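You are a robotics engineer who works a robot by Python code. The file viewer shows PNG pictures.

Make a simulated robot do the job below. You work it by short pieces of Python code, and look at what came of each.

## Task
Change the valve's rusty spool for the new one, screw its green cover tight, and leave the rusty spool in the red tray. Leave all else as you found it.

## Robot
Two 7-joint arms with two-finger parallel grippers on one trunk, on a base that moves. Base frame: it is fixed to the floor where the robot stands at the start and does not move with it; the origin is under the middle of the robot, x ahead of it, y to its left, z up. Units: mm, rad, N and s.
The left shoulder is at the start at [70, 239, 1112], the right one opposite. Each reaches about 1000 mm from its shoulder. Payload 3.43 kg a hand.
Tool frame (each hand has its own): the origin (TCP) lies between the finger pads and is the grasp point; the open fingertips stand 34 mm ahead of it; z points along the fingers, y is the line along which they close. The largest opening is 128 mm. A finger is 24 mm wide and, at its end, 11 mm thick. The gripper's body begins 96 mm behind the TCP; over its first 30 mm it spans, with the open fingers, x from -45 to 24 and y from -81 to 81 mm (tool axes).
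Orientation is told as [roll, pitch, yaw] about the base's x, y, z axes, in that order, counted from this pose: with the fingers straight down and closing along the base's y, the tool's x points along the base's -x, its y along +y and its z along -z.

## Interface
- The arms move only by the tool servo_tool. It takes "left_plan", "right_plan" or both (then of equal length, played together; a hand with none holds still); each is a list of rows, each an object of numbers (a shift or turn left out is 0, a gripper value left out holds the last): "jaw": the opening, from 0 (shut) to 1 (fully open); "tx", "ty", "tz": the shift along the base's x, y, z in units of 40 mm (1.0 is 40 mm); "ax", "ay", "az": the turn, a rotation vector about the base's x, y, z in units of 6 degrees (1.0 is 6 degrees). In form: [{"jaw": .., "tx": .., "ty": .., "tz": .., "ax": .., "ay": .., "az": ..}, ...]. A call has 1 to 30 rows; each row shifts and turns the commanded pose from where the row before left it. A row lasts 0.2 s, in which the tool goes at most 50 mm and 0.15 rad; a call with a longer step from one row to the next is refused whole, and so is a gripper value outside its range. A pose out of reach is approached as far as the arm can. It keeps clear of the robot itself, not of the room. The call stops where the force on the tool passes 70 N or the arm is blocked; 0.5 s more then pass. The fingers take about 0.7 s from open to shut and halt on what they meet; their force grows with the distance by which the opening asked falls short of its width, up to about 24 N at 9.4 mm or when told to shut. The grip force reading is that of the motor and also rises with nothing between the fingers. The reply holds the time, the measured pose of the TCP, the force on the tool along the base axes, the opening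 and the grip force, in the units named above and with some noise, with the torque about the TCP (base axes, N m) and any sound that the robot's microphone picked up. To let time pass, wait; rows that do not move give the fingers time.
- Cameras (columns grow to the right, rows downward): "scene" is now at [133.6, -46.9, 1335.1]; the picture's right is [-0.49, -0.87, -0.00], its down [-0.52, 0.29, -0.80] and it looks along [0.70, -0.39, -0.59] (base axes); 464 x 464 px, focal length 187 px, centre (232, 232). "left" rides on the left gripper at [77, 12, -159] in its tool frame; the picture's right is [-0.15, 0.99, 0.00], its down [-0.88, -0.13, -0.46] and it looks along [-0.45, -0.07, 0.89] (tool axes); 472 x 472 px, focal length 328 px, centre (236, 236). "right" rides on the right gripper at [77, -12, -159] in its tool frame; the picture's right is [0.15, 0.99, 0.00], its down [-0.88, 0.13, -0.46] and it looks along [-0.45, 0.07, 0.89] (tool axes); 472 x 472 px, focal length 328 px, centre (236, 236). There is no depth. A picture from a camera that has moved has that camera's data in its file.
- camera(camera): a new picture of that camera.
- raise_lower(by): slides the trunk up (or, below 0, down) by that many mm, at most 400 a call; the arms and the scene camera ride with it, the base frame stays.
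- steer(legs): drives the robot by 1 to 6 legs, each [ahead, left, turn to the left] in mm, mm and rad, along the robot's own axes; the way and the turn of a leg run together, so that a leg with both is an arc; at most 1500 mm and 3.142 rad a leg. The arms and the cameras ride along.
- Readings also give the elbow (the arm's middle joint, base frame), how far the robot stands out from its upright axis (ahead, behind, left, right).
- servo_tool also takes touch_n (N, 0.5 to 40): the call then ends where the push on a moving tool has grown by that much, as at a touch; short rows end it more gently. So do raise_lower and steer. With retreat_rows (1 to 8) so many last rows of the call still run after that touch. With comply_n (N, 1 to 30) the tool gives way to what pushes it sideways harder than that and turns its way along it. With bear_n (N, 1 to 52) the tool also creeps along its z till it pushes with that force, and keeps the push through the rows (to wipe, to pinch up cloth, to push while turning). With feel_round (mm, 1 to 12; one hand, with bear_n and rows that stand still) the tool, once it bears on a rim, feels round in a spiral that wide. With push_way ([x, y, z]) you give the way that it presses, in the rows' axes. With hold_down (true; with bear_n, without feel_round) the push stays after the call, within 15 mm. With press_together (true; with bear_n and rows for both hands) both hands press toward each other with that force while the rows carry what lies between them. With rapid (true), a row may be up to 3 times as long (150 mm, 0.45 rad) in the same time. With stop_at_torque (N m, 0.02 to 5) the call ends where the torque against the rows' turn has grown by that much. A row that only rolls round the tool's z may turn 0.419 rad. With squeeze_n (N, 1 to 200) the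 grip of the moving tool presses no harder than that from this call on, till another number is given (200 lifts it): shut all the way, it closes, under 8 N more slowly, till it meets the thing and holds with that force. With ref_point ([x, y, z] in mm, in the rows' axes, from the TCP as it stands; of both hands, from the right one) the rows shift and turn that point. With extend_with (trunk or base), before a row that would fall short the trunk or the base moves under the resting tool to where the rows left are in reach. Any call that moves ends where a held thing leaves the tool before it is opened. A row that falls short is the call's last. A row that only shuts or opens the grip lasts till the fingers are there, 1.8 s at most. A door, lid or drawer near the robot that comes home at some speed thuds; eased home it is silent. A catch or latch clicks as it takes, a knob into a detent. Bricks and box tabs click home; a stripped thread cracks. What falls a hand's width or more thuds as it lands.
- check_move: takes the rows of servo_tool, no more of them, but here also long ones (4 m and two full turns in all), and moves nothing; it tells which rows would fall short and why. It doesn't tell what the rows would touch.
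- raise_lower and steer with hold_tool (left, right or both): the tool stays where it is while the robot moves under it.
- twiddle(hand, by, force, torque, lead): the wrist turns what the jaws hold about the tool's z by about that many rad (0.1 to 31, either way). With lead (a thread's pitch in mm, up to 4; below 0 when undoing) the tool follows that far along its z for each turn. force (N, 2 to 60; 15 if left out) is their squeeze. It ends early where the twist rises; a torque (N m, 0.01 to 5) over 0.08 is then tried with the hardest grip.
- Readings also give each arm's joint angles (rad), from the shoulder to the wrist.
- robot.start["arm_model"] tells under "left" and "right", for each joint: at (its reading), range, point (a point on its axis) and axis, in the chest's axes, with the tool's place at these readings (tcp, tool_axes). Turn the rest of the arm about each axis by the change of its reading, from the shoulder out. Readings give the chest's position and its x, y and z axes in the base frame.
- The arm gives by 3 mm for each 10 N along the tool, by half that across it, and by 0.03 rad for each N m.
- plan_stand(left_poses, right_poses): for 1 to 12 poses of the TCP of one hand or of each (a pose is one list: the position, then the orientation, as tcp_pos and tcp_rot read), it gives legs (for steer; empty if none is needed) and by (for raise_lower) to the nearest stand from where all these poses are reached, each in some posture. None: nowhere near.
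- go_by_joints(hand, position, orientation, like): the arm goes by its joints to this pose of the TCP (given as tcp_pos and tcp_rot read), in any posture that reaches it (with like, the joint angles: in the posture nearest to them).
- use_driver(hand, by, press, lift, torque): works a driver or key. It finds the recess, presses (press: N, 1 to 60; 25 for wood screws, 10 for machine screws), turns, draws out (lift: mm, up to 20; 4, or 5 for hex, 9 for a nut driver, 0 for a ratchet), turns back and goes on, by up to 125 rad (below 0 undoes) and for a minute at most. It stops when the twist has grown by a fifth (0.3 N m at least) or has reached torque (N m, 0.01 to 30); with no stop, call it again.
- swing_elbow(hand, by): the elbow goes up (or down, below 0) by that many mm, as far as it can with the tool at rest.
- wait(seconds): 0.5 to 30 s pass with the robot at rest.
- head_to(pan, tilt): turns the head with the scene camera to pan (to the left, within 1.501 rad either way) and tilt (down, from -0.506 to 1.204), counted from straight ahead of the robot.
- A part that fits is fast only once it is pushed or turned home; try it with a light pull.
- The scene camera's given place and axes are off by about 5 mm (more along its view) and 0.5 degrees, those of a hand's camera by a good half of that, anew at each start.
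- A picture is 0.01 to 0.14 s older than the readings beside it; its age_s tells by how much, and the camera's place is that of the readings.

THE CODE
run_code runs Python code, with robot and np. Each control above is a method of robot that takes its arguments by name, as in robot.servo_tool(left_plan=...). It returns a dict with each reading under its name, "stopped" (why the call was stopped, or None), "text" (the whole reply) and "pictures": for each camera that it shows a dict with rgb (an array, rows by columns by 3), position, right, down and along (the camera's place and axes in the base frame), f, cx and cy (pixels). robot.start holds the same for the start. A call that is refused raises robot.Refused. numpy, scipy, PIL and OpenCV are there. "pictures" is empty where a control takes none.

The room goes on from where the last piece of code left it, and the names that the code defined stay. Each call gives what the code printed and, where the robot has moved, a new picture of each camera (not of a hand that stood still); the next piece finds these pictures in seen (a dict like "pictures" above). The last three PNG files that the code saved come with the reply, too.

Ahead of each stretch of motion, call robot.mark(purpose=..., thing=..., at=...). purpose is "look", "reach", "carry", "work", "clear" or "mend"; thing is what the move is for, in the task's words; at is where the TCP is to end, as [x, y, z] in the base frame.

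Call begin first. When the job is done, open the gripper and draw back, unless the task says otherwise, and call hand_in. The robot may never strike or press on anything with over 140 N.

Request:
begin()

```text
The code runs in /workdir/runs/start0.
t: 0.0
left_tcp_pos: [673.1, -45.3, 1062.3]
left_tcp_rot: [0.001, 0.003, 0.002]
left_force: [-0.1, -0.5, -0.7]
left_wrist_torque: [-0.03, 0.03, 0.01]
left_finger_gap: 127.8
left_grasp_force: 0.0
left_joint angles: [1.648, 0.005, -1.11, 1.103, 1.422, -2.014, 1.082]
left_elbow: [496.6, 213.2, 1161.5]
right_tcp_pos: [365.9, -450.3, 1088.9]
right_tcp_rot: [0.001, 0.003, 0.001]
right_force: [-1.1, 0.1, -0.4]
right_wrist_torque: [-0.03, 0.01, -0.02]
right_finger_gap: 128.1
right_grasp_force: 0.1
right_joint angles: [2.206, 1.417, -1.567, 2.189, -1.098, 2.012, -2.264]
right_elbow: [149.0, -658.1, 1171.9]
trunk travel left (down, up): [-592.0, 348.0]
robot x, y, heading: [-0.1, -1.8, -0.001]
stands out: [728.0, 299.0, 308.0, 734.0]
chest position: [4.4, -2.0, 1110.7]
chest axes: [[1.0, 0.0, -0.0037], [0.0, 1.0, 0.0021], [0.0037, -0.0021, 1.0]]
head pan, tilt: [-0.51, 0.634]
at 0 s; pictures: scene, right, left
```

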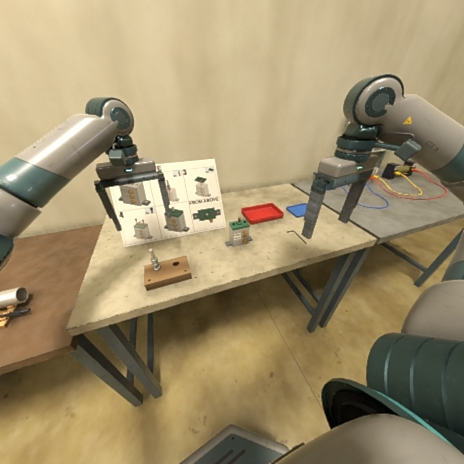

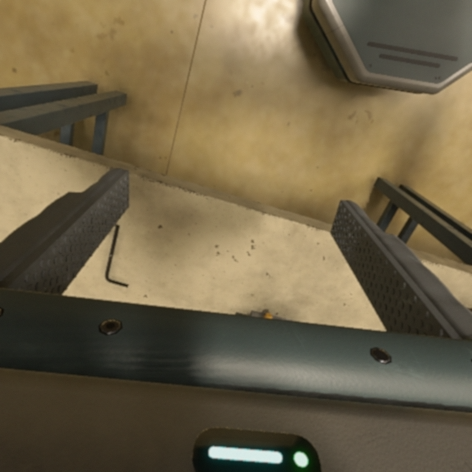

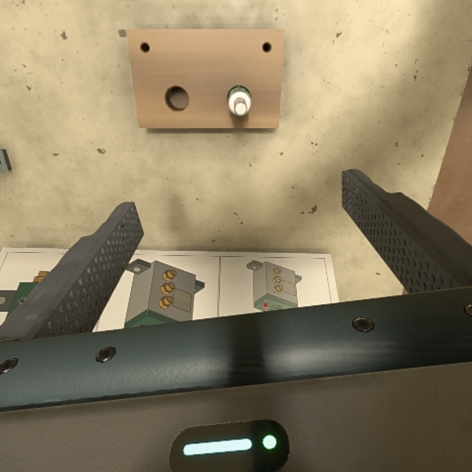

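```python
import cv2, json
from PIL import Image
print(robot.start.keys())
P=robot.start['pictures']
for k,v in P.items():
    print(k,{a:b for a,b in v.items() if a!='rgb'})
def crop(p,x0,y0,x1,y1,s,name):
    im=p['rgb'] if isinstance(p,dict) else p
    im=np.asarray(im)[y0:y1,x0:x1]
    im=cv2.resize(im,None,fx=s,fy=s,interpolation=cv2.INTER_CUBIC)
    Image.fromarray(im).save(name)
crop(P['scene'],100,150,320,300,5,'a.png')
print(robot.start['arm_model'])
print([m for m in dir(robot) if not m.startswith('_')])
```

```text
dict_keys(['stopped', 'text', 't', 'left_tcp_pos', 'left_tcp_rot', 'left_force', 'left_wrist_torque', 'left_finger_gap', 'left_grasp_force', 'left_joint angles', 'left_elbow', 'right_tcp_pos', 'right_tcp_rot', 'right_force', 'right_wrist_torque', 'right_finger_gap', 'right_grasp_force', 'right_joint angles', 'right_elbow', 'trunk travel left (down, up)', 'robot x, y, heading', 'stands out', 'chest position', 'chest axes', 'head pan, tilt', 'pictures', 'arm_model'])
scene {'position': array([ 133.6,  -46.9, 1335.1]), 'right': array([-4.877e-01, -8.730e-01, -1.000e-04]), 'down': array([-0.5194,  0.2902, -0.8037]), 'along': array([ 0.7017, -0.3919, -0.595 ]), 'f': 186.6, 'cx': 232.0, 'cy': 232.0, 'age_s': 0.049}
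right {'position': array([ 287.3, -461.5, 1247.4]), 'right': array([-1.473e-01,  9.891e-01,  9.000e-04]), 'down': array([0.8806, 0.1307, 0.4555]), 'along': array([ 0.4504,  0.0678, -0.8902]), 'f': 327.9, 'cx': 236.0, 'cy': 236.0, 'age_s': 0.042}
left {'position': array([ 595.4,  -34.2, 1220.7]), 'right': array([0.1446, 0.9895, 0.0015]), 'down': array([ 0.8813, -0.1294,  0.4544]), 'along': array([ 0.4498, -0.0643, -0.8908]), 'f': 327.9, 'cx': 236.0, 'cy': 236.0, 'age_s': 0.033}
{'left': {'at': [1.64829, 0.00506, -1.11073, 1.10235, 1.42297, -2.01359, 1.0828], 'range': [[-1.15192, 2.96706], [-0.40143, 2.56563], [-2.56563, 2.56563], [0.03491, 2.51327], [-2.86234, 2.86234], [-2.00713, 2.00713], [-3.00197, 3.00197]], 'point': [[65.9, 165.7, 0.3], [65.9, 241.8, 0.1], [194.0, 242.5, 10.5], [491.9, 214.9, 49.3], [566.8, 142.4, 91.8], [663.4, -39.8, 191.1], [663.7, -40.0, 136.1]], 'axis': [[0.0, -1.0, 0.0021], [-0.0811, 0.0021, 0.9967], [-0.9967, -0.0052, -0.0811], [0.0749, -0.4459, -0.8919], [-0.4219, 0.7963, -0.4335], [-0.8827, -0.47, -0.0042], [-0.0064, 0.003, 1.0]], 'slides': [False, False, False, False, False, False, False], 'tcp': [664.9, -40.5, -44.9], 'tool_axes': [[-1.0, -0.0013, -0.0064], [-0.0012, 1.0, -0.003], [0.0064, -0.003, -1.0]]}, 'right': {'at': [2.20645, 1.41808, -1.56783, 2.18777, -1.09746, 2.01271, -2.26404], 'range': [[-1.15192, 2.96706], [-0.40143, 2.56563], [-2.56563, 2.56563], [0.03491, 2.51327], [-2.86234, 2.86234], [-2.00713, 2.00713], [-3.00197, 3.00197]], 'point': [[65.9, -160.9, 0.9], [65.9, -237.1, 1.1], [81.6, -364.1, 13.1], [144.1, -655.4, 60.2], [224.2, -603.7, 120.1], [355.7, -444.2, 218.3], [356.1, -444.4, 163.3]], 'axis': [[0.0, -1.0, 0.0021], [0.5967, -0.0017, -0.8025], [0.1221, -0.9882, 0.0929], [-0.5991, 0.0013, 0.8007], [0.5748, 0.6969, 0.4289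], [-0.7693, 0.6389, -0.0072], [0.0064, -0.0035, -1.0]], 'slides': [False, False, False, False, False, False, False], 'tcp': [357.2, -445.0, -17.7], 'tool_axes': [[-1.0, -0.0003, -0.0064], [-0.0002, 1.0, -0.0035], [0.0064, -0.0035, -1.0]]}}
['Refused', 'start']
at 0 s; pictures: a.png
```

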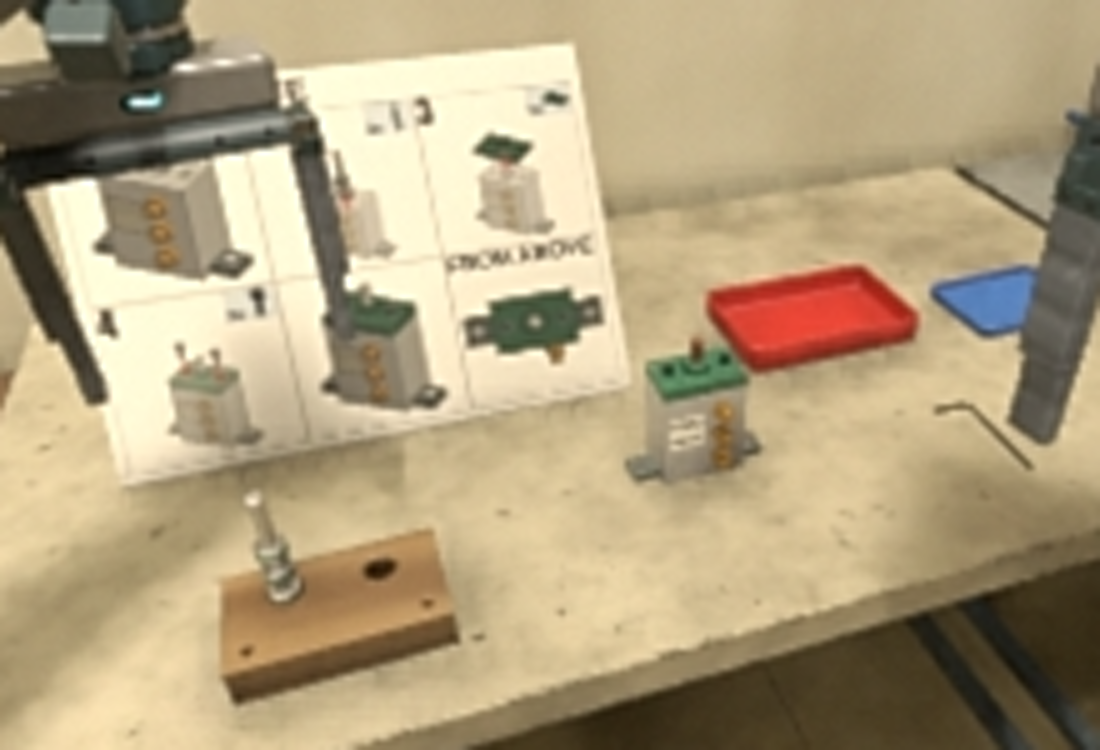

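```python
from scipy.spatial.transform import Rotation as Rot
def ray(p,u,v):
    d=np.array(p['along'])+np.array(p['right'])*(u-p['cx'])/p['f']+np.array(p['down'])*(v-p['cy'])/p['f']
    return np.array(p['position'],float),d/np.linalg.norm(d)
def onz(p,u,v,z):
    o,d=ray(p,u,v); return o+d*(z-o[2])/d[2]
def tri(obs):
    A=np.zeros((3,3));b=np.zeros(3);rs=[]
    for p,u,v in obs:
        o,d=ray(p,u,v);M=np.eye(3)-np.outer(d,d);A+=M;b+=M@o;rs.append((o,M))
    x=np.linalg.solve(A,b)
    return x,[round(float(np.linalg.norm(M@(x-o))),2) for o,M in rs]
def proj(p,X):
    d=np.array(X,float)-p['position']
    B=np.array([p['right'],p['down'],p['along']]).T
    c=np.linalg.solve(B,d)
    return np.array([p['cx']+p['f']*c[0]/c[2],p['cy']+p['f']*c[1]/c[2]])
def zoom(p,x0,y0,x1,y1,s,name,step=10,pts=None,gain=1.0,gamma=1.0):
    im=p['rgb'] if isinstance(p,dict) else p
    im=np.asarray(im)[y0:y1,x0:x1].astype(np.float32)
    im=cv2.resize(im,None,fx=s,fy=s,interpolation=cv2.INTER_CUBIC)
    im=(np.clip(im*gain/255,0,1)**gamma*255).astype(np.uint8).copy()
    # coordinates: pixel index i has centre at (i+0.5)
    for x in range((x0//step+1)*step,x1,step):
        X=int((x-x0)*s); cv2.line(im,(X,0),(X,8),(255,0,255),1); cv2.putText(im,str(x),(X-12,20),0,0.4,(255,0,255),1)
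    for y in range((y0//step+1)*step,y1,step):
        Y=int((y-y0)*s); cv2.line(im,(0,Y),(8,Y),(255,0,255),1); cv2.putText(im,str(y),(10,Y+4),0,0.4,(255,0,255),1)
    if pts is not None:
        for u,v in pts:
            cv2.drawMarker(im,(int((u-x0)*s),int((v-y0)*s)),(0,255,255),cv2.MARKER_CROSS,9,1)
    Image.fromarray(im).save(name)
np.set_printoptions(precision=2,suppress=True)
zoom(P['left'],110,10,310,150,5,'a.png')
zoom(P['right'],80,200,320,330,4,'b.png')
zoom(P['scene'],130,230,210,300,12,'c.png')
```

```text
at 0 s; pictures: a.png, b.png, c.png
```

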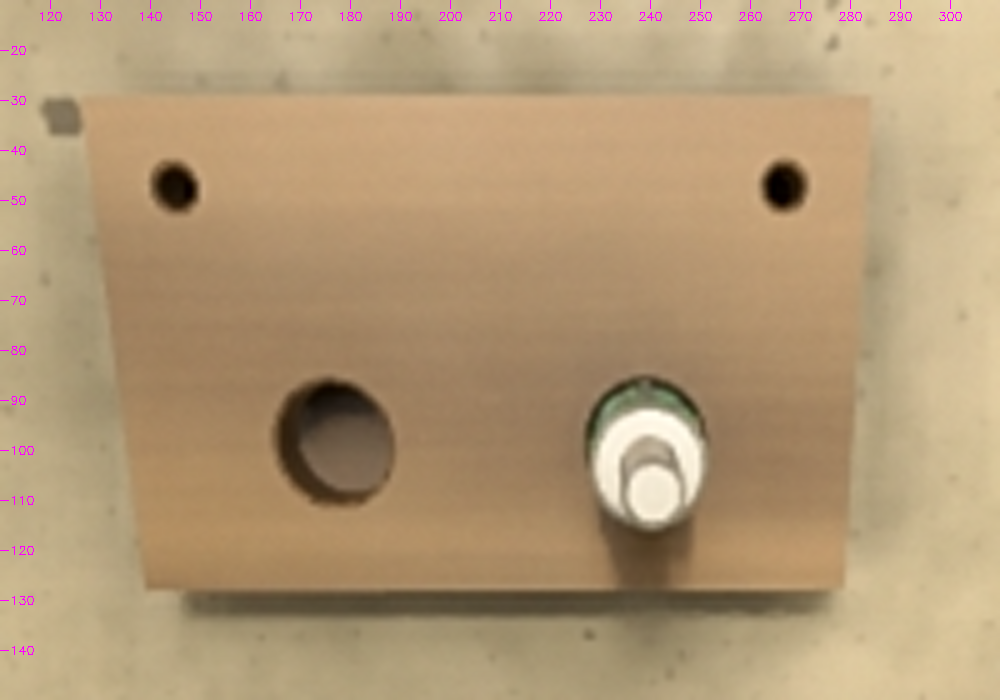

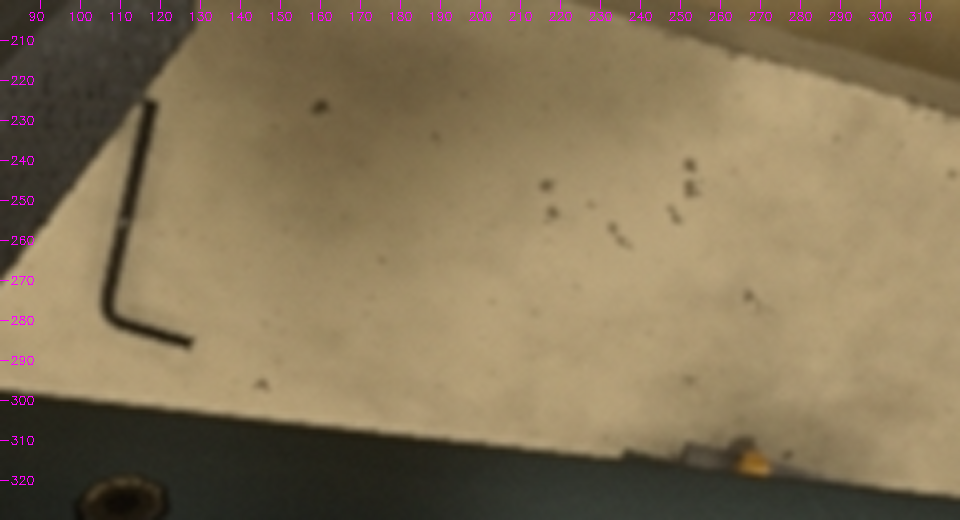

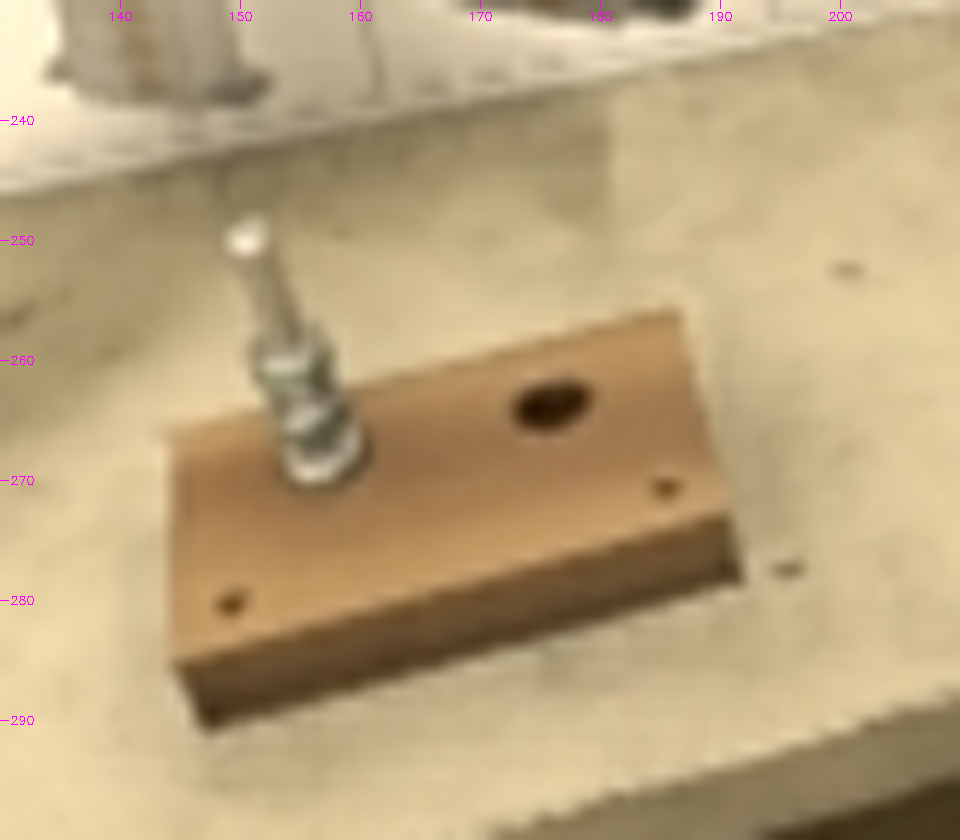

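```python
S,L,Rr=P['scene'],P['left'],P['right']
print('hole R',tri([(S,185.4,270.6),(L,145,47.3)]))
print('hole L',tri([(S,149.2,280.3),(L,266.7,47.2)]))
print('pocket',tri([(S,176,263.7),(L,176.8,98.4)]))
print('spool top',tri([(S,150.4,249.8),(L,240.5,108.3)]))
print('spot',tri([(S,195.5,277.5),(L,122.5,33.5)]))
print('key end',tri([(S,306.3,243.4),(Rr,117.5,225)]))
print('key bend',tri([(S,293.4,231),(Rr,106.5,279.5)]))
print('key short',tri([(S,287,232.2),(Rr,128,286)]))
def cam(name,n=1):
    ps=[robot.camera(camera=name)['pictures'][name] for i in range(n)]
    p=dict(ps[-1]); p['rgb']=np.mean([q['rgb'].astype(np.float32) for q in ps],0)
    for k in ['position','right','down','along']: p[k]=np.mean([q[k] for q in ps],0)
    return p
S0=cam('scene',6)
zoom(S0,110,150,230,250,9,'a.png')
zoom(S0,215,195,315,255,10,'b.png')
L0=cam('left',4)
im=L0['rgb'][::-1,::-1]
zoom(im,120,120,472,240,3,'c.png',step=50)
```

```text
hole R (array([ 566.21, -114.64,  874.87]), [1.08, 1.08])
hole L (array([582.19,  -4.95, 875.58]), [1.55, 1.55])
pocket (array([612.8 , -96.28, 873.41]), [1.49, 1.49])
spool top (array([622.37, -35.64, 955.76]), [1.36, 1.36])
spot (array([ 549.07, -139.6 ,  844.76]), [0.52, 0.52])
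key end (array([ 493.59, -590.64,  850.11]), [1.5, 1.5])
key bend (array([ 584.33, -607.99,  849.16]), [2.43, 2.43])
key short (array([ 591.16, -576.88,  849.45]), [2.45, 2.45])
at 0 s; pictures: a.png, b.png, c.png
```

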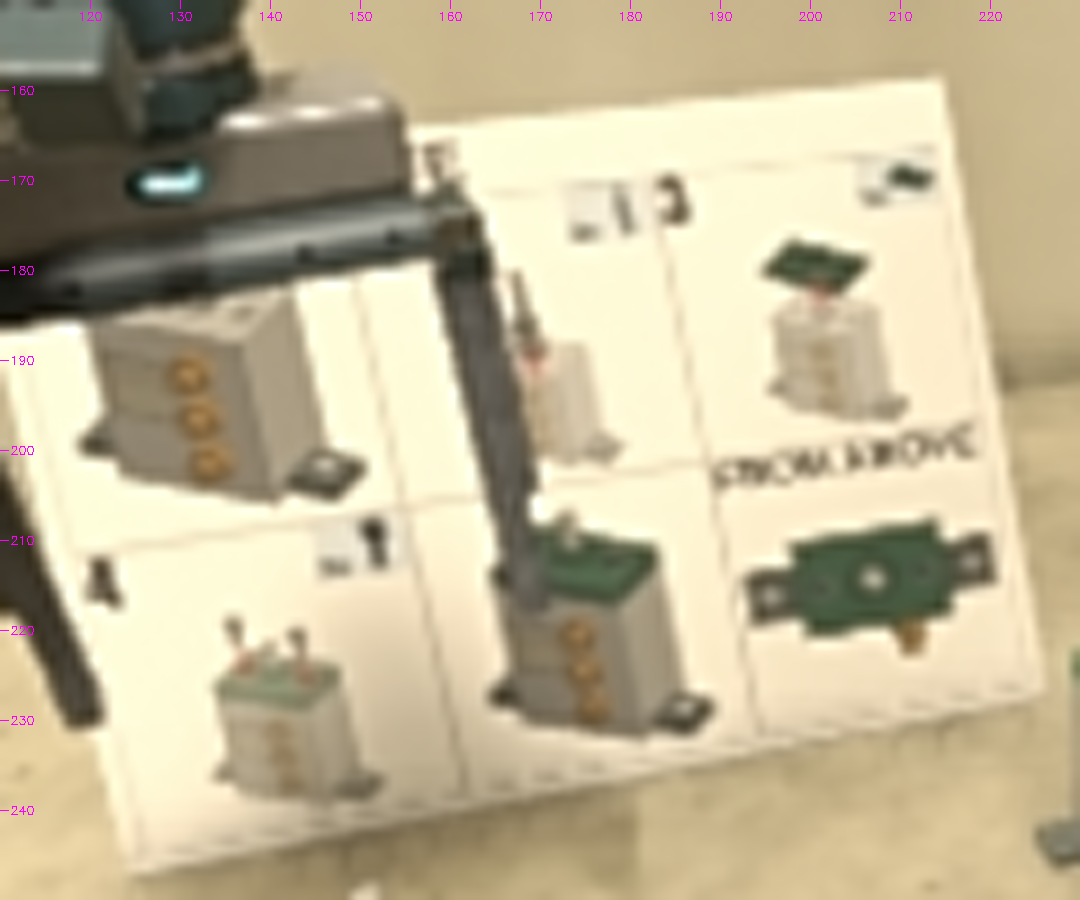

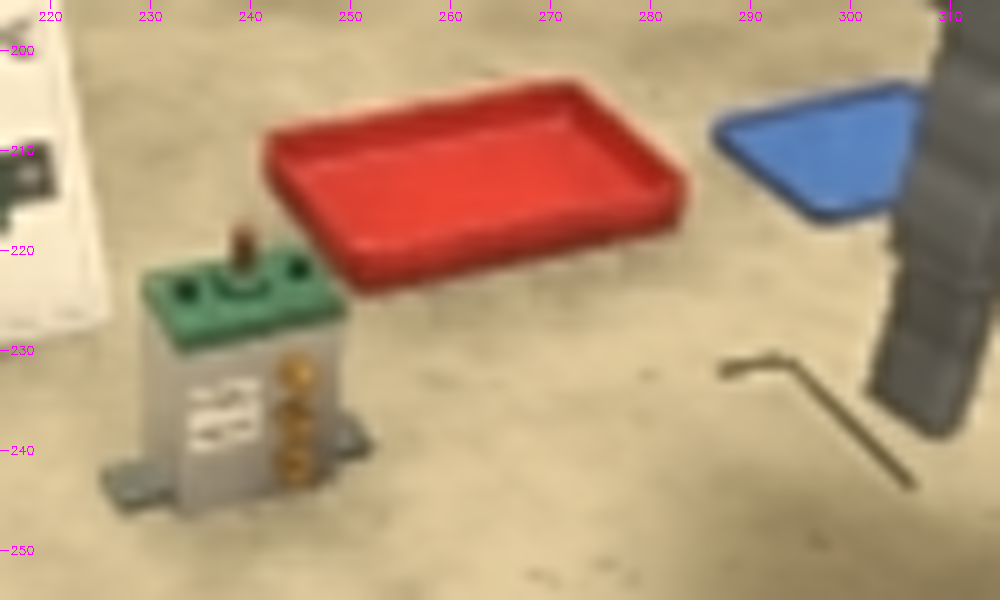

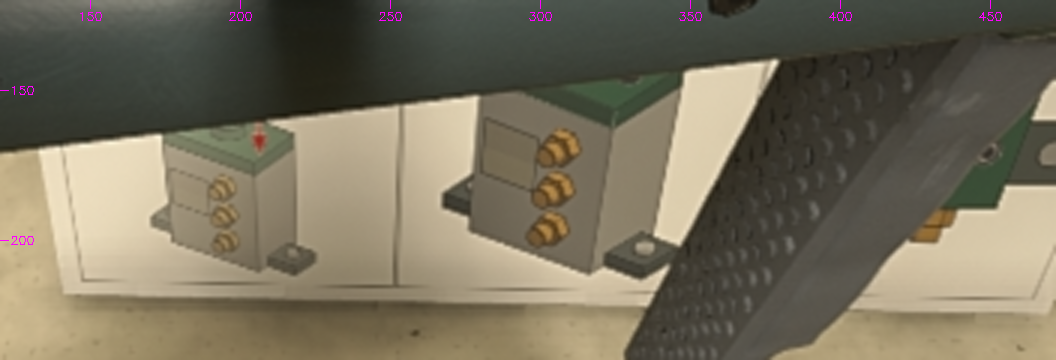

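```python
ZT=846
for n,(u,v,z) in dict(vb_l=(233,246.5,ZT),vb_r=(248.5,243,ZT),footl=(227.5,246,ZT),footr=(252,240.5,ZT),
  tray1=(251,224.5,ZT),tray2=(283,217.5,ZT),tray3=(272.5,203,ZT+20),tray4=(241.5,209,ZT+20),
  blue1=(286,208,ZT),blue2=(297,217.5,ZT),blue3=(305,203.5,ZT),
  tab_fl=(67,328,ZT),tab_fr=(377,238,ZT),tab_br=(291,183,ZT),card_l=(124.5,247,ZT),card_r=(226,227,ZT),
  leg1=(137,405,0),leg2=(158,398,0),leg3=(310,332,0),leg4=(322,327,0)).items():
    print(n,onz(S,u,v,z))
for z in (915,920,925,930,935,940):
    print(z,onz(S,233,228.3,z),onz(S,249.7,225,z),onz(S,229,222.7,z),onz(S,233.6,224,z+3),onz(S,244.8,222,z+3))
print('base corner',onz(Rr,352,85,100),onz(Rr,430,95,100))
zoom(S0,232,100,464,330,4,'a.png',step=20)
zoom(S0,0,200,232,464,4,'b.png',step=20)
print(robot.start['text'])
```

```text
vb_l [ 623.65 -325.15  846.  ]
vb_r [ 611.71 -391.03  846.  ]
footl [ 637.03 -307.44  846.  ]
footr [ 618.17 -412.59  846.  ]
tray1 [ 718.49 -474.94  846.  ]
tray2 [ 692.67 -646.64  846.  ]
tray3 [ 808.71 -672.02  866.  ]
tray4 [ 834.39 -493.46  866.  ]
blue1 [ 757.7  -725.21  846.  ]
blue2 [ 659.06 -706.78  846.  ]
blue3 [ 744.85 -852.34  846.  ]
tab_fl [553.51 209.85 846.  ]
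tab_fr [ 374.66 -882.61  846.  ]
tab_br [1004.7  -994.74  846.  ]
card_l [831.35  52.74 846.  ]
card_r [ 757.32 -363.84  846.  ]
leg1 [600.31 273.51   0.  ]
leg2 [574.97 169.65   0.  ]
leg3 [ 419.28 -829.54    0.  ]
leg4 [ 402.21 -931.3     0.  ]
915 [ 648.25 -338.78  915.  ] [ 635.56 -408.05  915.  ] [ 690.33 -343.9   915.  ] [ 669.19 -353.34  918.  ] [ 659.63 -400.07  918.  ]
920 [ 642.12 -335.31  920.  ] [ 629.58 -403.75  920.  ] [ 683.7  -340.36  920.  ] [ 662.77 -349.67  923.  ] [ 653.32 -395.83  923.  ]
925 [ 635.99 -331.84  925.  ] [ 623.61 -399.45  925.  ] [ 677.08 -336.83  925.  ] [ 656.35 -345.99  928.  ] [ 647.02 -391.6   928.  ]
930 [ 629.87 -328.36  930.  ] [ 617.63 -395.15  930.  ] [ 670.45 -333.29  930.  ] [ 649.93 -342.32  933.  ] [ 640.71 -387.37  933.  ]
935 [ 623.74 -324.89  935.  ] [ 611.66 -390.86  935.  ] [ 663.83 -329.76  935.  ] [ 643.51 -338.65  938.  ] [ 634.41 -383.13  938.  ]
940 [ 617.62 -321.41  940.  ] [ 605.69 -386.56  940.  ] [ 657.2  -326.22  940.  ] [ 637.09 -334.97  943.  ] [ 628.1 -378.9  943. ]
base corner [279.75 -88.45 100.  ] [271.01 169.3  100.  ]
t: 0.0
left_tcp_pos: [673.1, -45.3, 1062.3]
left_tcp_rot: [0.001, 0.003, 0.002]
left_force: [-0.1, -0.5, -0.7]
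left_wrist_torque: [-0.03, 0.03, 0.01]
left_finger_gap: 127.8
left_grasp_force: 0.0
left_joint angles: [1.648, 0.005, -1.11, 1.103, 1.422, -2.014, 1.082]
left_elbow: [496.6, 213.2, 1161.5]
right_tcp_pos: [365.9, -450.3, 1088.9]
right_tcp_rot: [0.001, 0.003, 0.001]
right_force: [-1.1, 0.1, -0.4]
right_wrist_torque: [-0.03, 0.01, -0.02]
right_finger_gap: 128.1
right_grasp_force: 0.1
right_joint angles: [2.206, 1.417, -1.567, 2.189, -1.098, 2.012, -2.264]
right_elbow: [149.0, -658.1, 1171.9]
trunk travel left (down, up): [-592.0, 348.0]
robot x, y, heading: [-0.1, -1.8, -0.001]
stands out: [728.0, 299.0, 308.0, 734.0]
chest position: [4.4, -2.0, 1110.7]
chest axes: [[1.0, 0.0, -0.0037], [0.0, 1.0, 0.0021], [0.0037, -0.0021, 1.0]]
head pan, tilt: [-0.51, 0.634]
at 0 s; pictures: a.png, b.png
```

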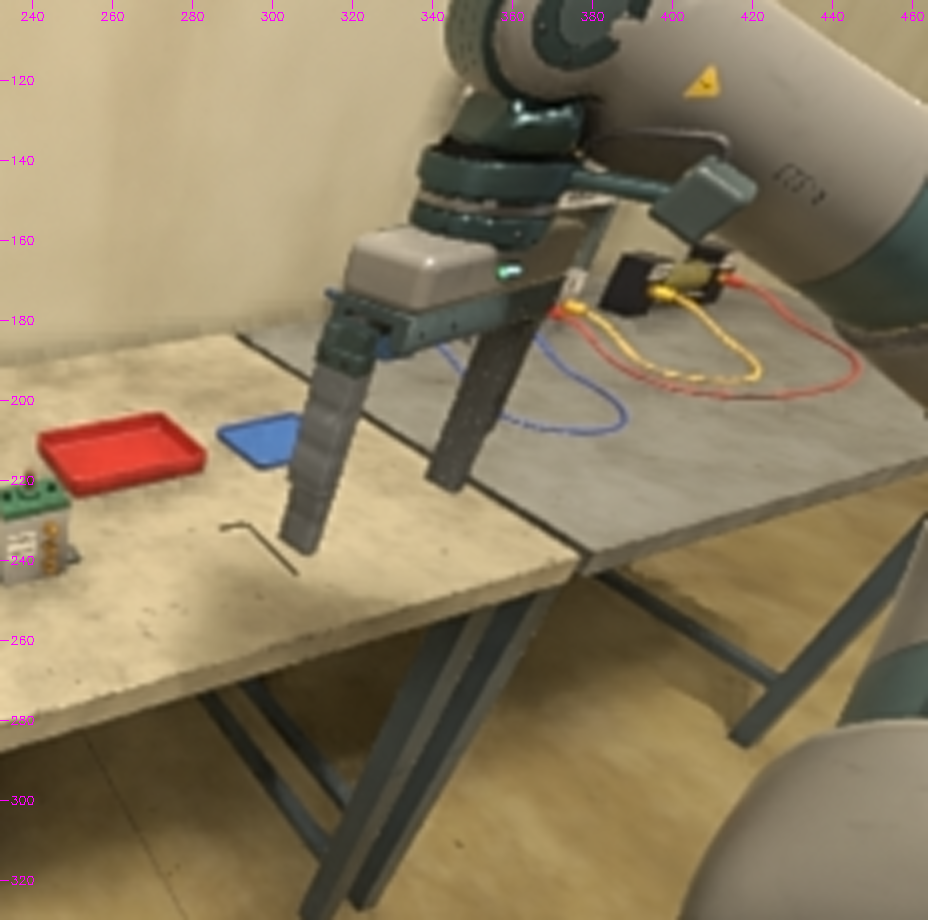

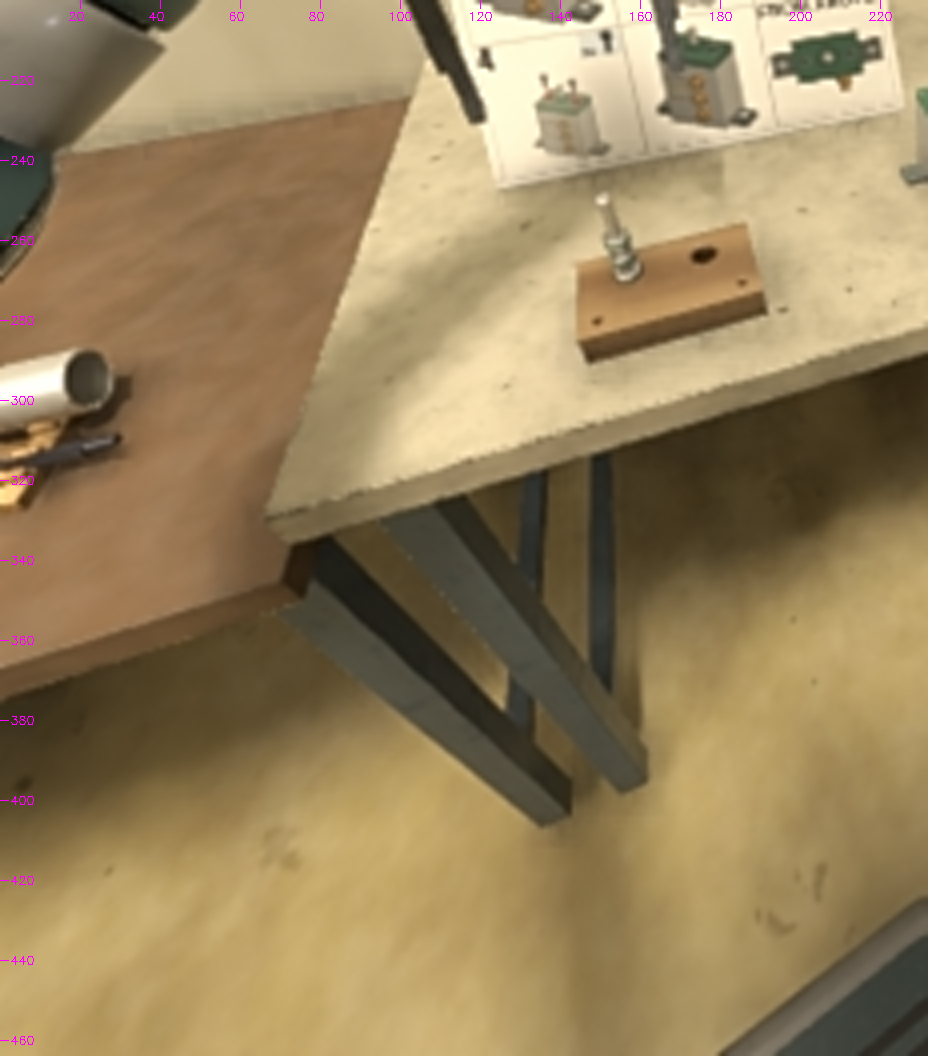

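```python
YAW=-0.15
U=np.array([np.cos(YAW),np.sin(YAW),0]);V=np.array([-np.sin(YAW),np.cos(YAW),0]);Z=np.array([0,0,1.])
def T(u,v,z): return U*u+V*v+Z*z
def uv(p): p=np.array(p);return np.array([p@U,p@V,p[2]])
c,_=tri([(S,124.5,247),(L,472-131,472-218)]);print('card bl',c,uv(c),_)
c2,_=tri([(S,162,238.3),(L,472-251.5,472-215)]);print('card div',c2,uv(c2),_)
br=onz(S,226,227,c[2]);print('card br',uv(br))
o,d=ray(S,215,158.7);t=(br@V-o@V)/(d@V);print('card tr',uv(o+t*d))
R0=np.diag([-1.,1,-1])
def Rof(rpy): return Rot.from_euler('xyz',rpy).as_matrix()@R0
def rpy(R): return Rot.from_matrix(R@R0.T).as_euler('xyz')
AM=robot.start['arm_model']
def fk(hand,q):
    m=AM[hand];Tm=np.eye(4);pts=[]
    for i in range(7):
        a=np.array(m['axis'][i]);p=np.array(m['point'][i]);a=a/np.linalg.norm(a)
        pts.append((Tm@np.r_[p,1])[:3])
        R=Rot.from_rotvec(a*(q[i]-m['at'][i])).as_matrix();M=np.eye(4);M[:3,:3]=R;M[:3,3]=p-R@p
        Tm=Tm@M
    return (Tm@np.r_[m['tcp'],1])[:3],Tm[:3,:3]@np.array(m['tool_axes']).T,np.array(pts)
lp=[list(T(686,-240,1020))+[0,0,YAW],list(T(686,-285,1020))+[0,0,YAW]]
rp=[list(T(686,-262,975))+[0,0,YAW+1.57],list(T(577,82,912))+[0,0,YAW+1.57],list(T(620,58,975))+[0,0,YAW+1.57],list(T(840,-451,900))+[0,0,YAW],list(T(810,-667,890))+[0,0,YAW+1.57],list(T(600,-512,881))+[0,0,YAW]]
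r=robot.plan_stand(left_poses=[[float(x) for x in p] for p in lp],right_poses=[[float(x) for x in p] for p in rp]);print(r['text'])
zoom(L0,0,150,236,400,4,'a.png',step=20,gamma=0.7)
zoom(L0,236,130,472,380,4,'b.png',step=20,gamma=0.7)
```

```text
card bl [822.12  59.85 856.03] [803.95 182.03 856.03] [9.09, 9.09]
card div [811.5  -87.71 848.34] [815.49  34.54 848.34] [1.92, 1.92]
card br [ 789.57 -242.07  856.03]
card tr [ 912.93 -242.07 1119.68]
legs: [[225.0, -150.0, 0.0]]
by: 100.0
at 0 s; pictures: scene, a.png, b.png
```

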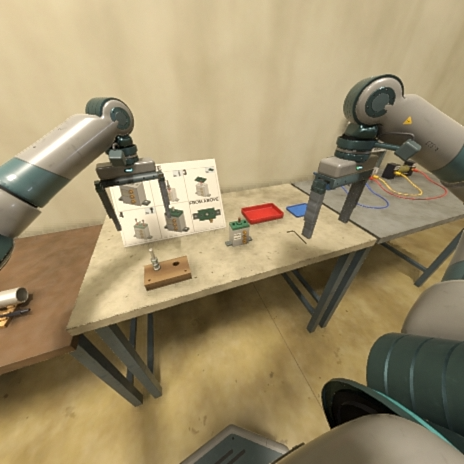

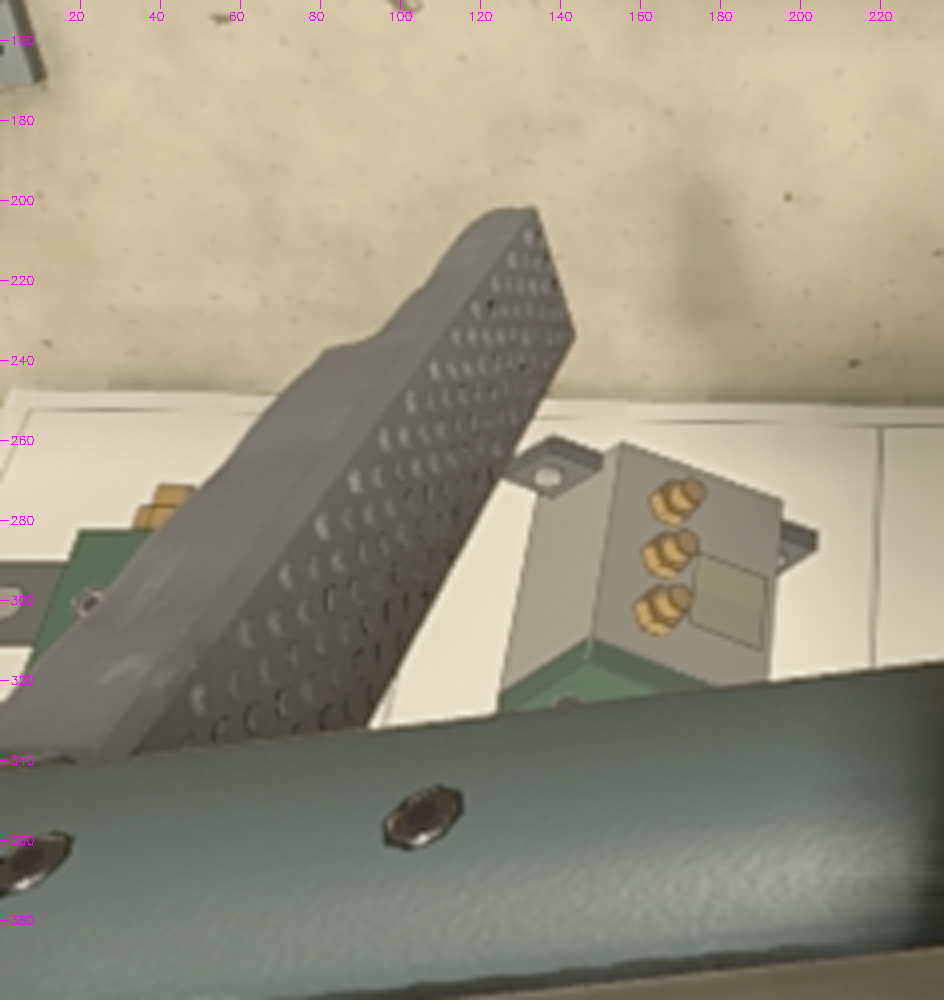

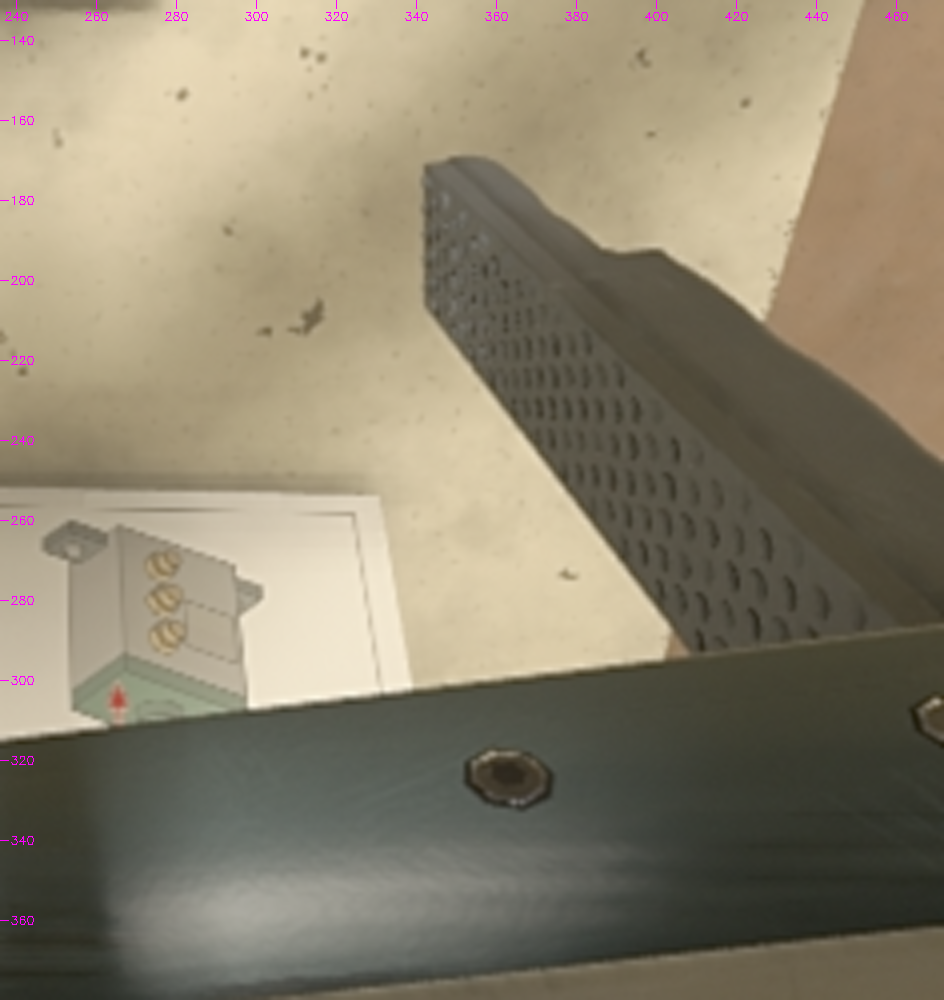

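```python
from scipy.optimize import least_squares
from scipy.spatial.transform import Slerp
def Rz(a): return Rot.from_rotvec([0,0,a]).as_matrix()
def Rdown(y): return Rz(y)@R0
def ik(hand,p,R,q0,cp,cR,w=0.02):
    m=AM[hand];lo,hi=np.array(m['range']).T
    pl=cR.T@(np.array(p)-cp);Rl=cR.T@R
    def f(q):
        a,b,_=fk(hand,q)
        return np.r_[(a-pl)/100,Rot.from_matrix(b@Rl.T).as_rotvec()*2,w*(q-q0)]
    s=least_squares(f,np.clip(q0,lo+1e-3,hi-1e-3),bounds=(lo,hi))
    a,b,pts=fk(hand,s.x)
    return s.x,np.linalg.norm(a-pl),np.linalg.norm(Rot.from_matrix(b@Rl.T).as_rotvec()),cR@pts[3]+cp
cp=T(174,-240,1231);cR=Rz(YAW)
q=np.array(AM['right']['at'])
def Rhor(az,camdown=True):
    z=np.array([np.cos(az),np.sin(az),0]);x=np.array([0,0,-1. if camdown else 1.]);return np.array([x,np.cross(z,x),z]).T
for n,p,R in [('key',T(595,-512,881),Rdown(YAW)),('hand',T(600,-330,1030),Rhor(YAW+0.9)),('valve',T(686,-262,975),Rdown(YAW+1.57)),('holeL',T(577,82,912),Rdown(YAW+1.57)),('spool',T(620,58,975),Rdown(YAW+1.57)),('valve up',T(686,-262,1080),Rdown(YAW+1.57)),('tray',T(840,-451,950),Rdown(YAW+1.)),('mat',T(810,-667,890),Rdown(YAW+1.57))]:
    q,e,er,el=ik('right',p,R,q,cp,cR);print(n,q,round(e,1),round(er,3),uv(el))
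q=np.array(AM['left']['at'])
for n,p,R in [('hand',T(600,-330,1100),Rdown(YAW+0.9-1.57)),('valve',T(686,-262,1030),Rdown(YAW-0.7)),('park',T(500,200,1130),Rdown(YAW))]:
    q,e,er,el=ik('left',p,R,q,cp,cR);print(n,q,round(e,1),round(er,3),uv(el))
```

```text
key [ 1.44  1.02 -1.8   2.32 -1.86  1.37 -1.8 ] 0.0 0.0 [ 489.76 -824.4  1192.72]
hand [ 0.05  0.88 -0.6   2.51 -2.86  0.29 -2.68] 6.5 0.037 [ 281.97 -795.81  947.01]
valve [ 1.73  0.33 -1.83  1.99 -1.57  1.34 -3.  ] 7.9 0.088 [ 651.41 -586.07 1290.26]
holeL [ 1.33 -0.4  -1.57  1.36 -1.81  1.55 -2.95] 10.6 0.062 [ 610.49 -279.8  1140.73]
spool [ 1.56 -0.39 -1.62  1.3  -1.57  1.51 -3.  ] 2.3 0.023 [ 622.79 -282.2  1228.52]
valve up [ 1.46  0.3  -1.2   1.95 -1.57  1.94 -3.  ] 10.6 0.089 [ 657.4  -573.62 1200.68]
tray [ 1.71  0.6  -1.92  1.64 -1.57  1.28 -3.  ] 12.1 0.14 [ 609.54 -692.1  1273.78]
mat [ 1.93  0.82 -2.57  1.93 -2.21  0.83 -3.  ] 42.3 0.537 [ 534.39 -779.04 1313.89]
hand [ 1.46 -0.   -1.16  1.91  1.6  -1.99  1.23] 0.0 0.0 [ 667.1   -29.08 1197.02]
valve [ 1.37  0.2  -1.23  1.84  1.45 -1.91  0.89] 0.0 0.0 [ 659.49   57.03 1156.91]
park [ 1.53  1.54 -1.04  2.38  1.94 -1.9   0.91] 0.0 0.0 [ 282.66  429.11 1245.02]
at 0 s; pictures: none, as the robot has not moved
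```

```python
cp=T(184,-330,1231);cR=Rz(YAW)
def Ru(a): return Rot.from_rotvec(U*a).as_matrix()
def chain(hand,seq):
    q=np.array(AM[hand]['at']);a,b,_=fk(hand,q);p0=cR@a+cp;Ra=cR@b
    for n,p,R in seq:
        sl=Slerp([0,1],Rot.from_matrix([Ra,R]));me=0
        for s in np.linspace(0,1,7)[1:]:
            q,e,er,el=ik(hand,p0+(p-p0)*s,sl(s).as_matrix(),q,cp,cR);me=max(me,e)
        p0,Ra=p,R
        print(hand,n,q,round(me,1),round(er,3),uv(el))
chain('left',[('key',T(595,-512,881),Rdown(YAW)),('up',T(590,-480,980),Rdown(YAW-0.3)),('hand',T(590,-400,1030),Ru(-0.785)@Rdown(YAW-1.57)),('park',T(590,0,1080),Rdown(YAW-1.57)),('valve',T(686,-262,975),Rdown(YAW-1.57)),('holeL',T(577,82,912),Rdown(YAW-1.57)),('spool',T(620,58,975),Rdown(YAW-1.57)),('valve up',T(686,-262,1090),Rdown(YAW-1.57)),('tray',T(830,-440,950),Rdown(YAW-1.57)),('mat',T(790,-630,890),Rdown(YAW-1.57))])
chain('right',[('hand',T(590,-440,1070),Ru(0.785)@Rdown(YAW)),('valve',T(686,-262,1030),Rdown(YAW-0.3)),('park',T(560,-680,1100),Rdown(YAW))])
```

```text
left key [ 1.11 -0.14 -1.44  1.7   1.14 -1.81  1.76] 0.0 0.0 [ 628.75 -181.97 1051.43]
left up [ 1.26 -0.11 -1.32  1.85  1.33 -1.92  1.57] 0.0 0.0 [ 654.56 -165.68 1109.23]
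left hand [ 1.12  0.47 -1.18  2.33  1.26 -1.19  0.17] 0.0 0.0 [ 611.76   80.53 1072.38]
left park [ 1.43  1.15 -1.11  2.36  1.78 -1.85 -0.35] 0.0 0.0 [ 449.99  291.8  1217.64]
left valve [ 1.34  0.44 -1.34  2.02  1.44 -1.77 -0.04] 0.0 0.0 [ 641.57   67.18 1147.04]
left holeL [ 1.12  1.39 -1.35  2.31  1.37 -1.46 -0.65] 0.0 0.0 [ 348.79  327.99 1190.84]
left spool [ 1.26  1.28 -1.27  2.25  1.5  -1.63 -0.62] 0.0 0.0 [ 398.59  313.13 1193.14]
left valve up [ 1.56  0.43 -1.29  1.99  1.68 -1.83 -0.  ] 0.0 0.0 [ 652.4    62.11 1235.16]
left tray [ 1.43 -0.05 -1.46  1.15  1.4  -1.62 -0.39] 0.0 0.0 [ 672.73 -140.68 1175.63]
left mat [ 1.37 -0.4  -1.57  0.81  1.37 -1.39 -0.35] 19.2 0.111 [ 623.88 -285.73 1155.38]
right hand [ 1.7   1.07 -1.71  2.42 -1.31  0.75 -1.91] 0.0 0.0 [ 483.11 -926.96 1258.69]
right valve [ 1.89  0.12 -1.86  1.79 -1.3   1.27 -1.25] 0.0 0.0 [ 660.33 -586.62 1357.62]
right park [ 2.16  1.27 -1.89  2.41 -1.27  1.62 -2.03] 0.0 0.0 [ 383.8  -967.61 1311.12]
at 0 s; pictures: none, as the robot has not moved
```

```python
ST={}
def upd(r):
    global ST
    ST={**ST,**{k:v for k,v in r.items() if k!='pictures'}}
    return r
upd(robot.start)
def mark(purpose,thing,at): robot.mark(purpose=purpose,thing=thing,at=[round(float(x),1) for x in at])
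mark('reach','hex key',T(853,-373,1182))
r=upd(robot.raise_lower(by=120));print(r['stopped'],r['left_tcp_pos'])
r=upd(robot.steer(legs=[[154.7,-340.8,-0.15]]));print(r['text'])
S1=cam('scene',3)
r=upd(robot.head_to(pan=0.0,tilt=0.8));print(r['stopped'])
```

```text
None [673.6, -46.2, 1180.4]
t: 5.4
left_tcp_pos: [795.2, -488.8, 1181.5]
left_tcp_rot: [0.002, 0.002, -0.134]
left_force: [0.8, -0.3, -0.3]
left_wrist_torque: [-0.01, -0.03, 0.01]
left_finger_gap: 127.8
left_grasp_force: 0.1
left_joint angles: [1.648, 0.005, -1.112, 1.103, 1.424, -2.014, 1.084]
left_elbow: [652.2, -212.2, 1276.4]
right_tcp_pos: [436.1, -847.1, 1208.5]
right_tcp_rot: [0.004, 0.002, -0.136]
right_force: [0.8, 0.9, 0.9]
right_wrist_torque: [0.01, 0.01, -0.02]
right_finger_gap: 128.1
right_grasp_force: 0.0
right_joint angles: [2.197, 1.417, -1.559, 2.189, -1.098, 2.012, -2.262]
right_elbow: [190.9, -1026.5, 1289.9]
trunk travel left (down, up): [-713.0, 227.0]
robot x, y, heading: [139.0, -351.4, -0.138]
stands out: [728.0, 299.0, 308.0, 734.0]
chest position: [139.2, -354.8, 1231.5]
chest axes: [[0.9907, -0.1363, -0.0036], [0.1363, 0.9907, 0.0017], [0.0033, -0.0022, 1.0]]
head pan, tilt: [-0.51, 0.634]
None
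at 7 s; pictures: scene, right, left
```

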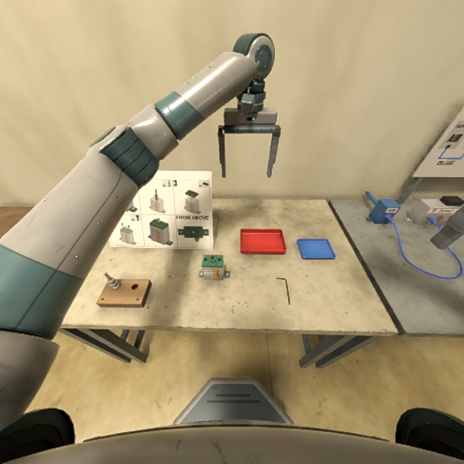

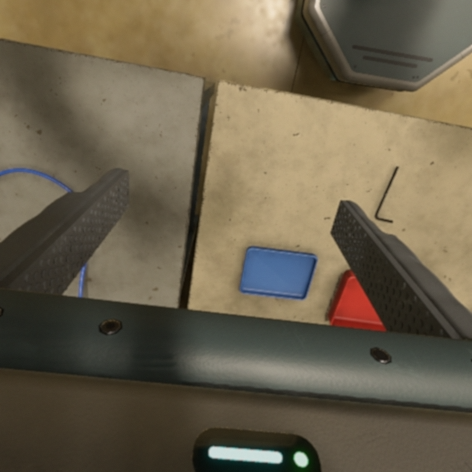

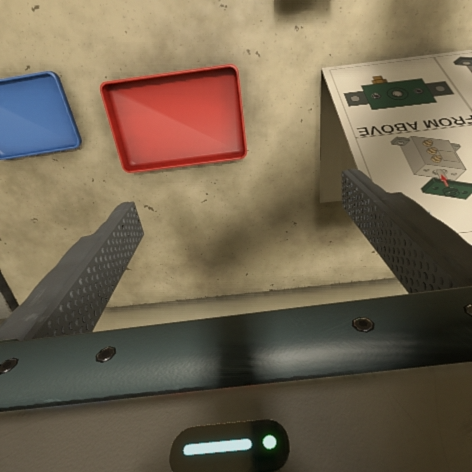

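```python
S2=cam('scene',6);L2=cam('left',5);R2=cam('right',5)
zoom(S2,190,245,300,310,10,'a.png')
zoom(L2['rgb'][::-1,::-1],0,260,160,420,6.5,'b.png',step=50,gamma=0.8)
zoom(R2,360,155,420,235,12,'c.png')
```

```text
at 7 s; pictures: a.png, b.png, c.png
```

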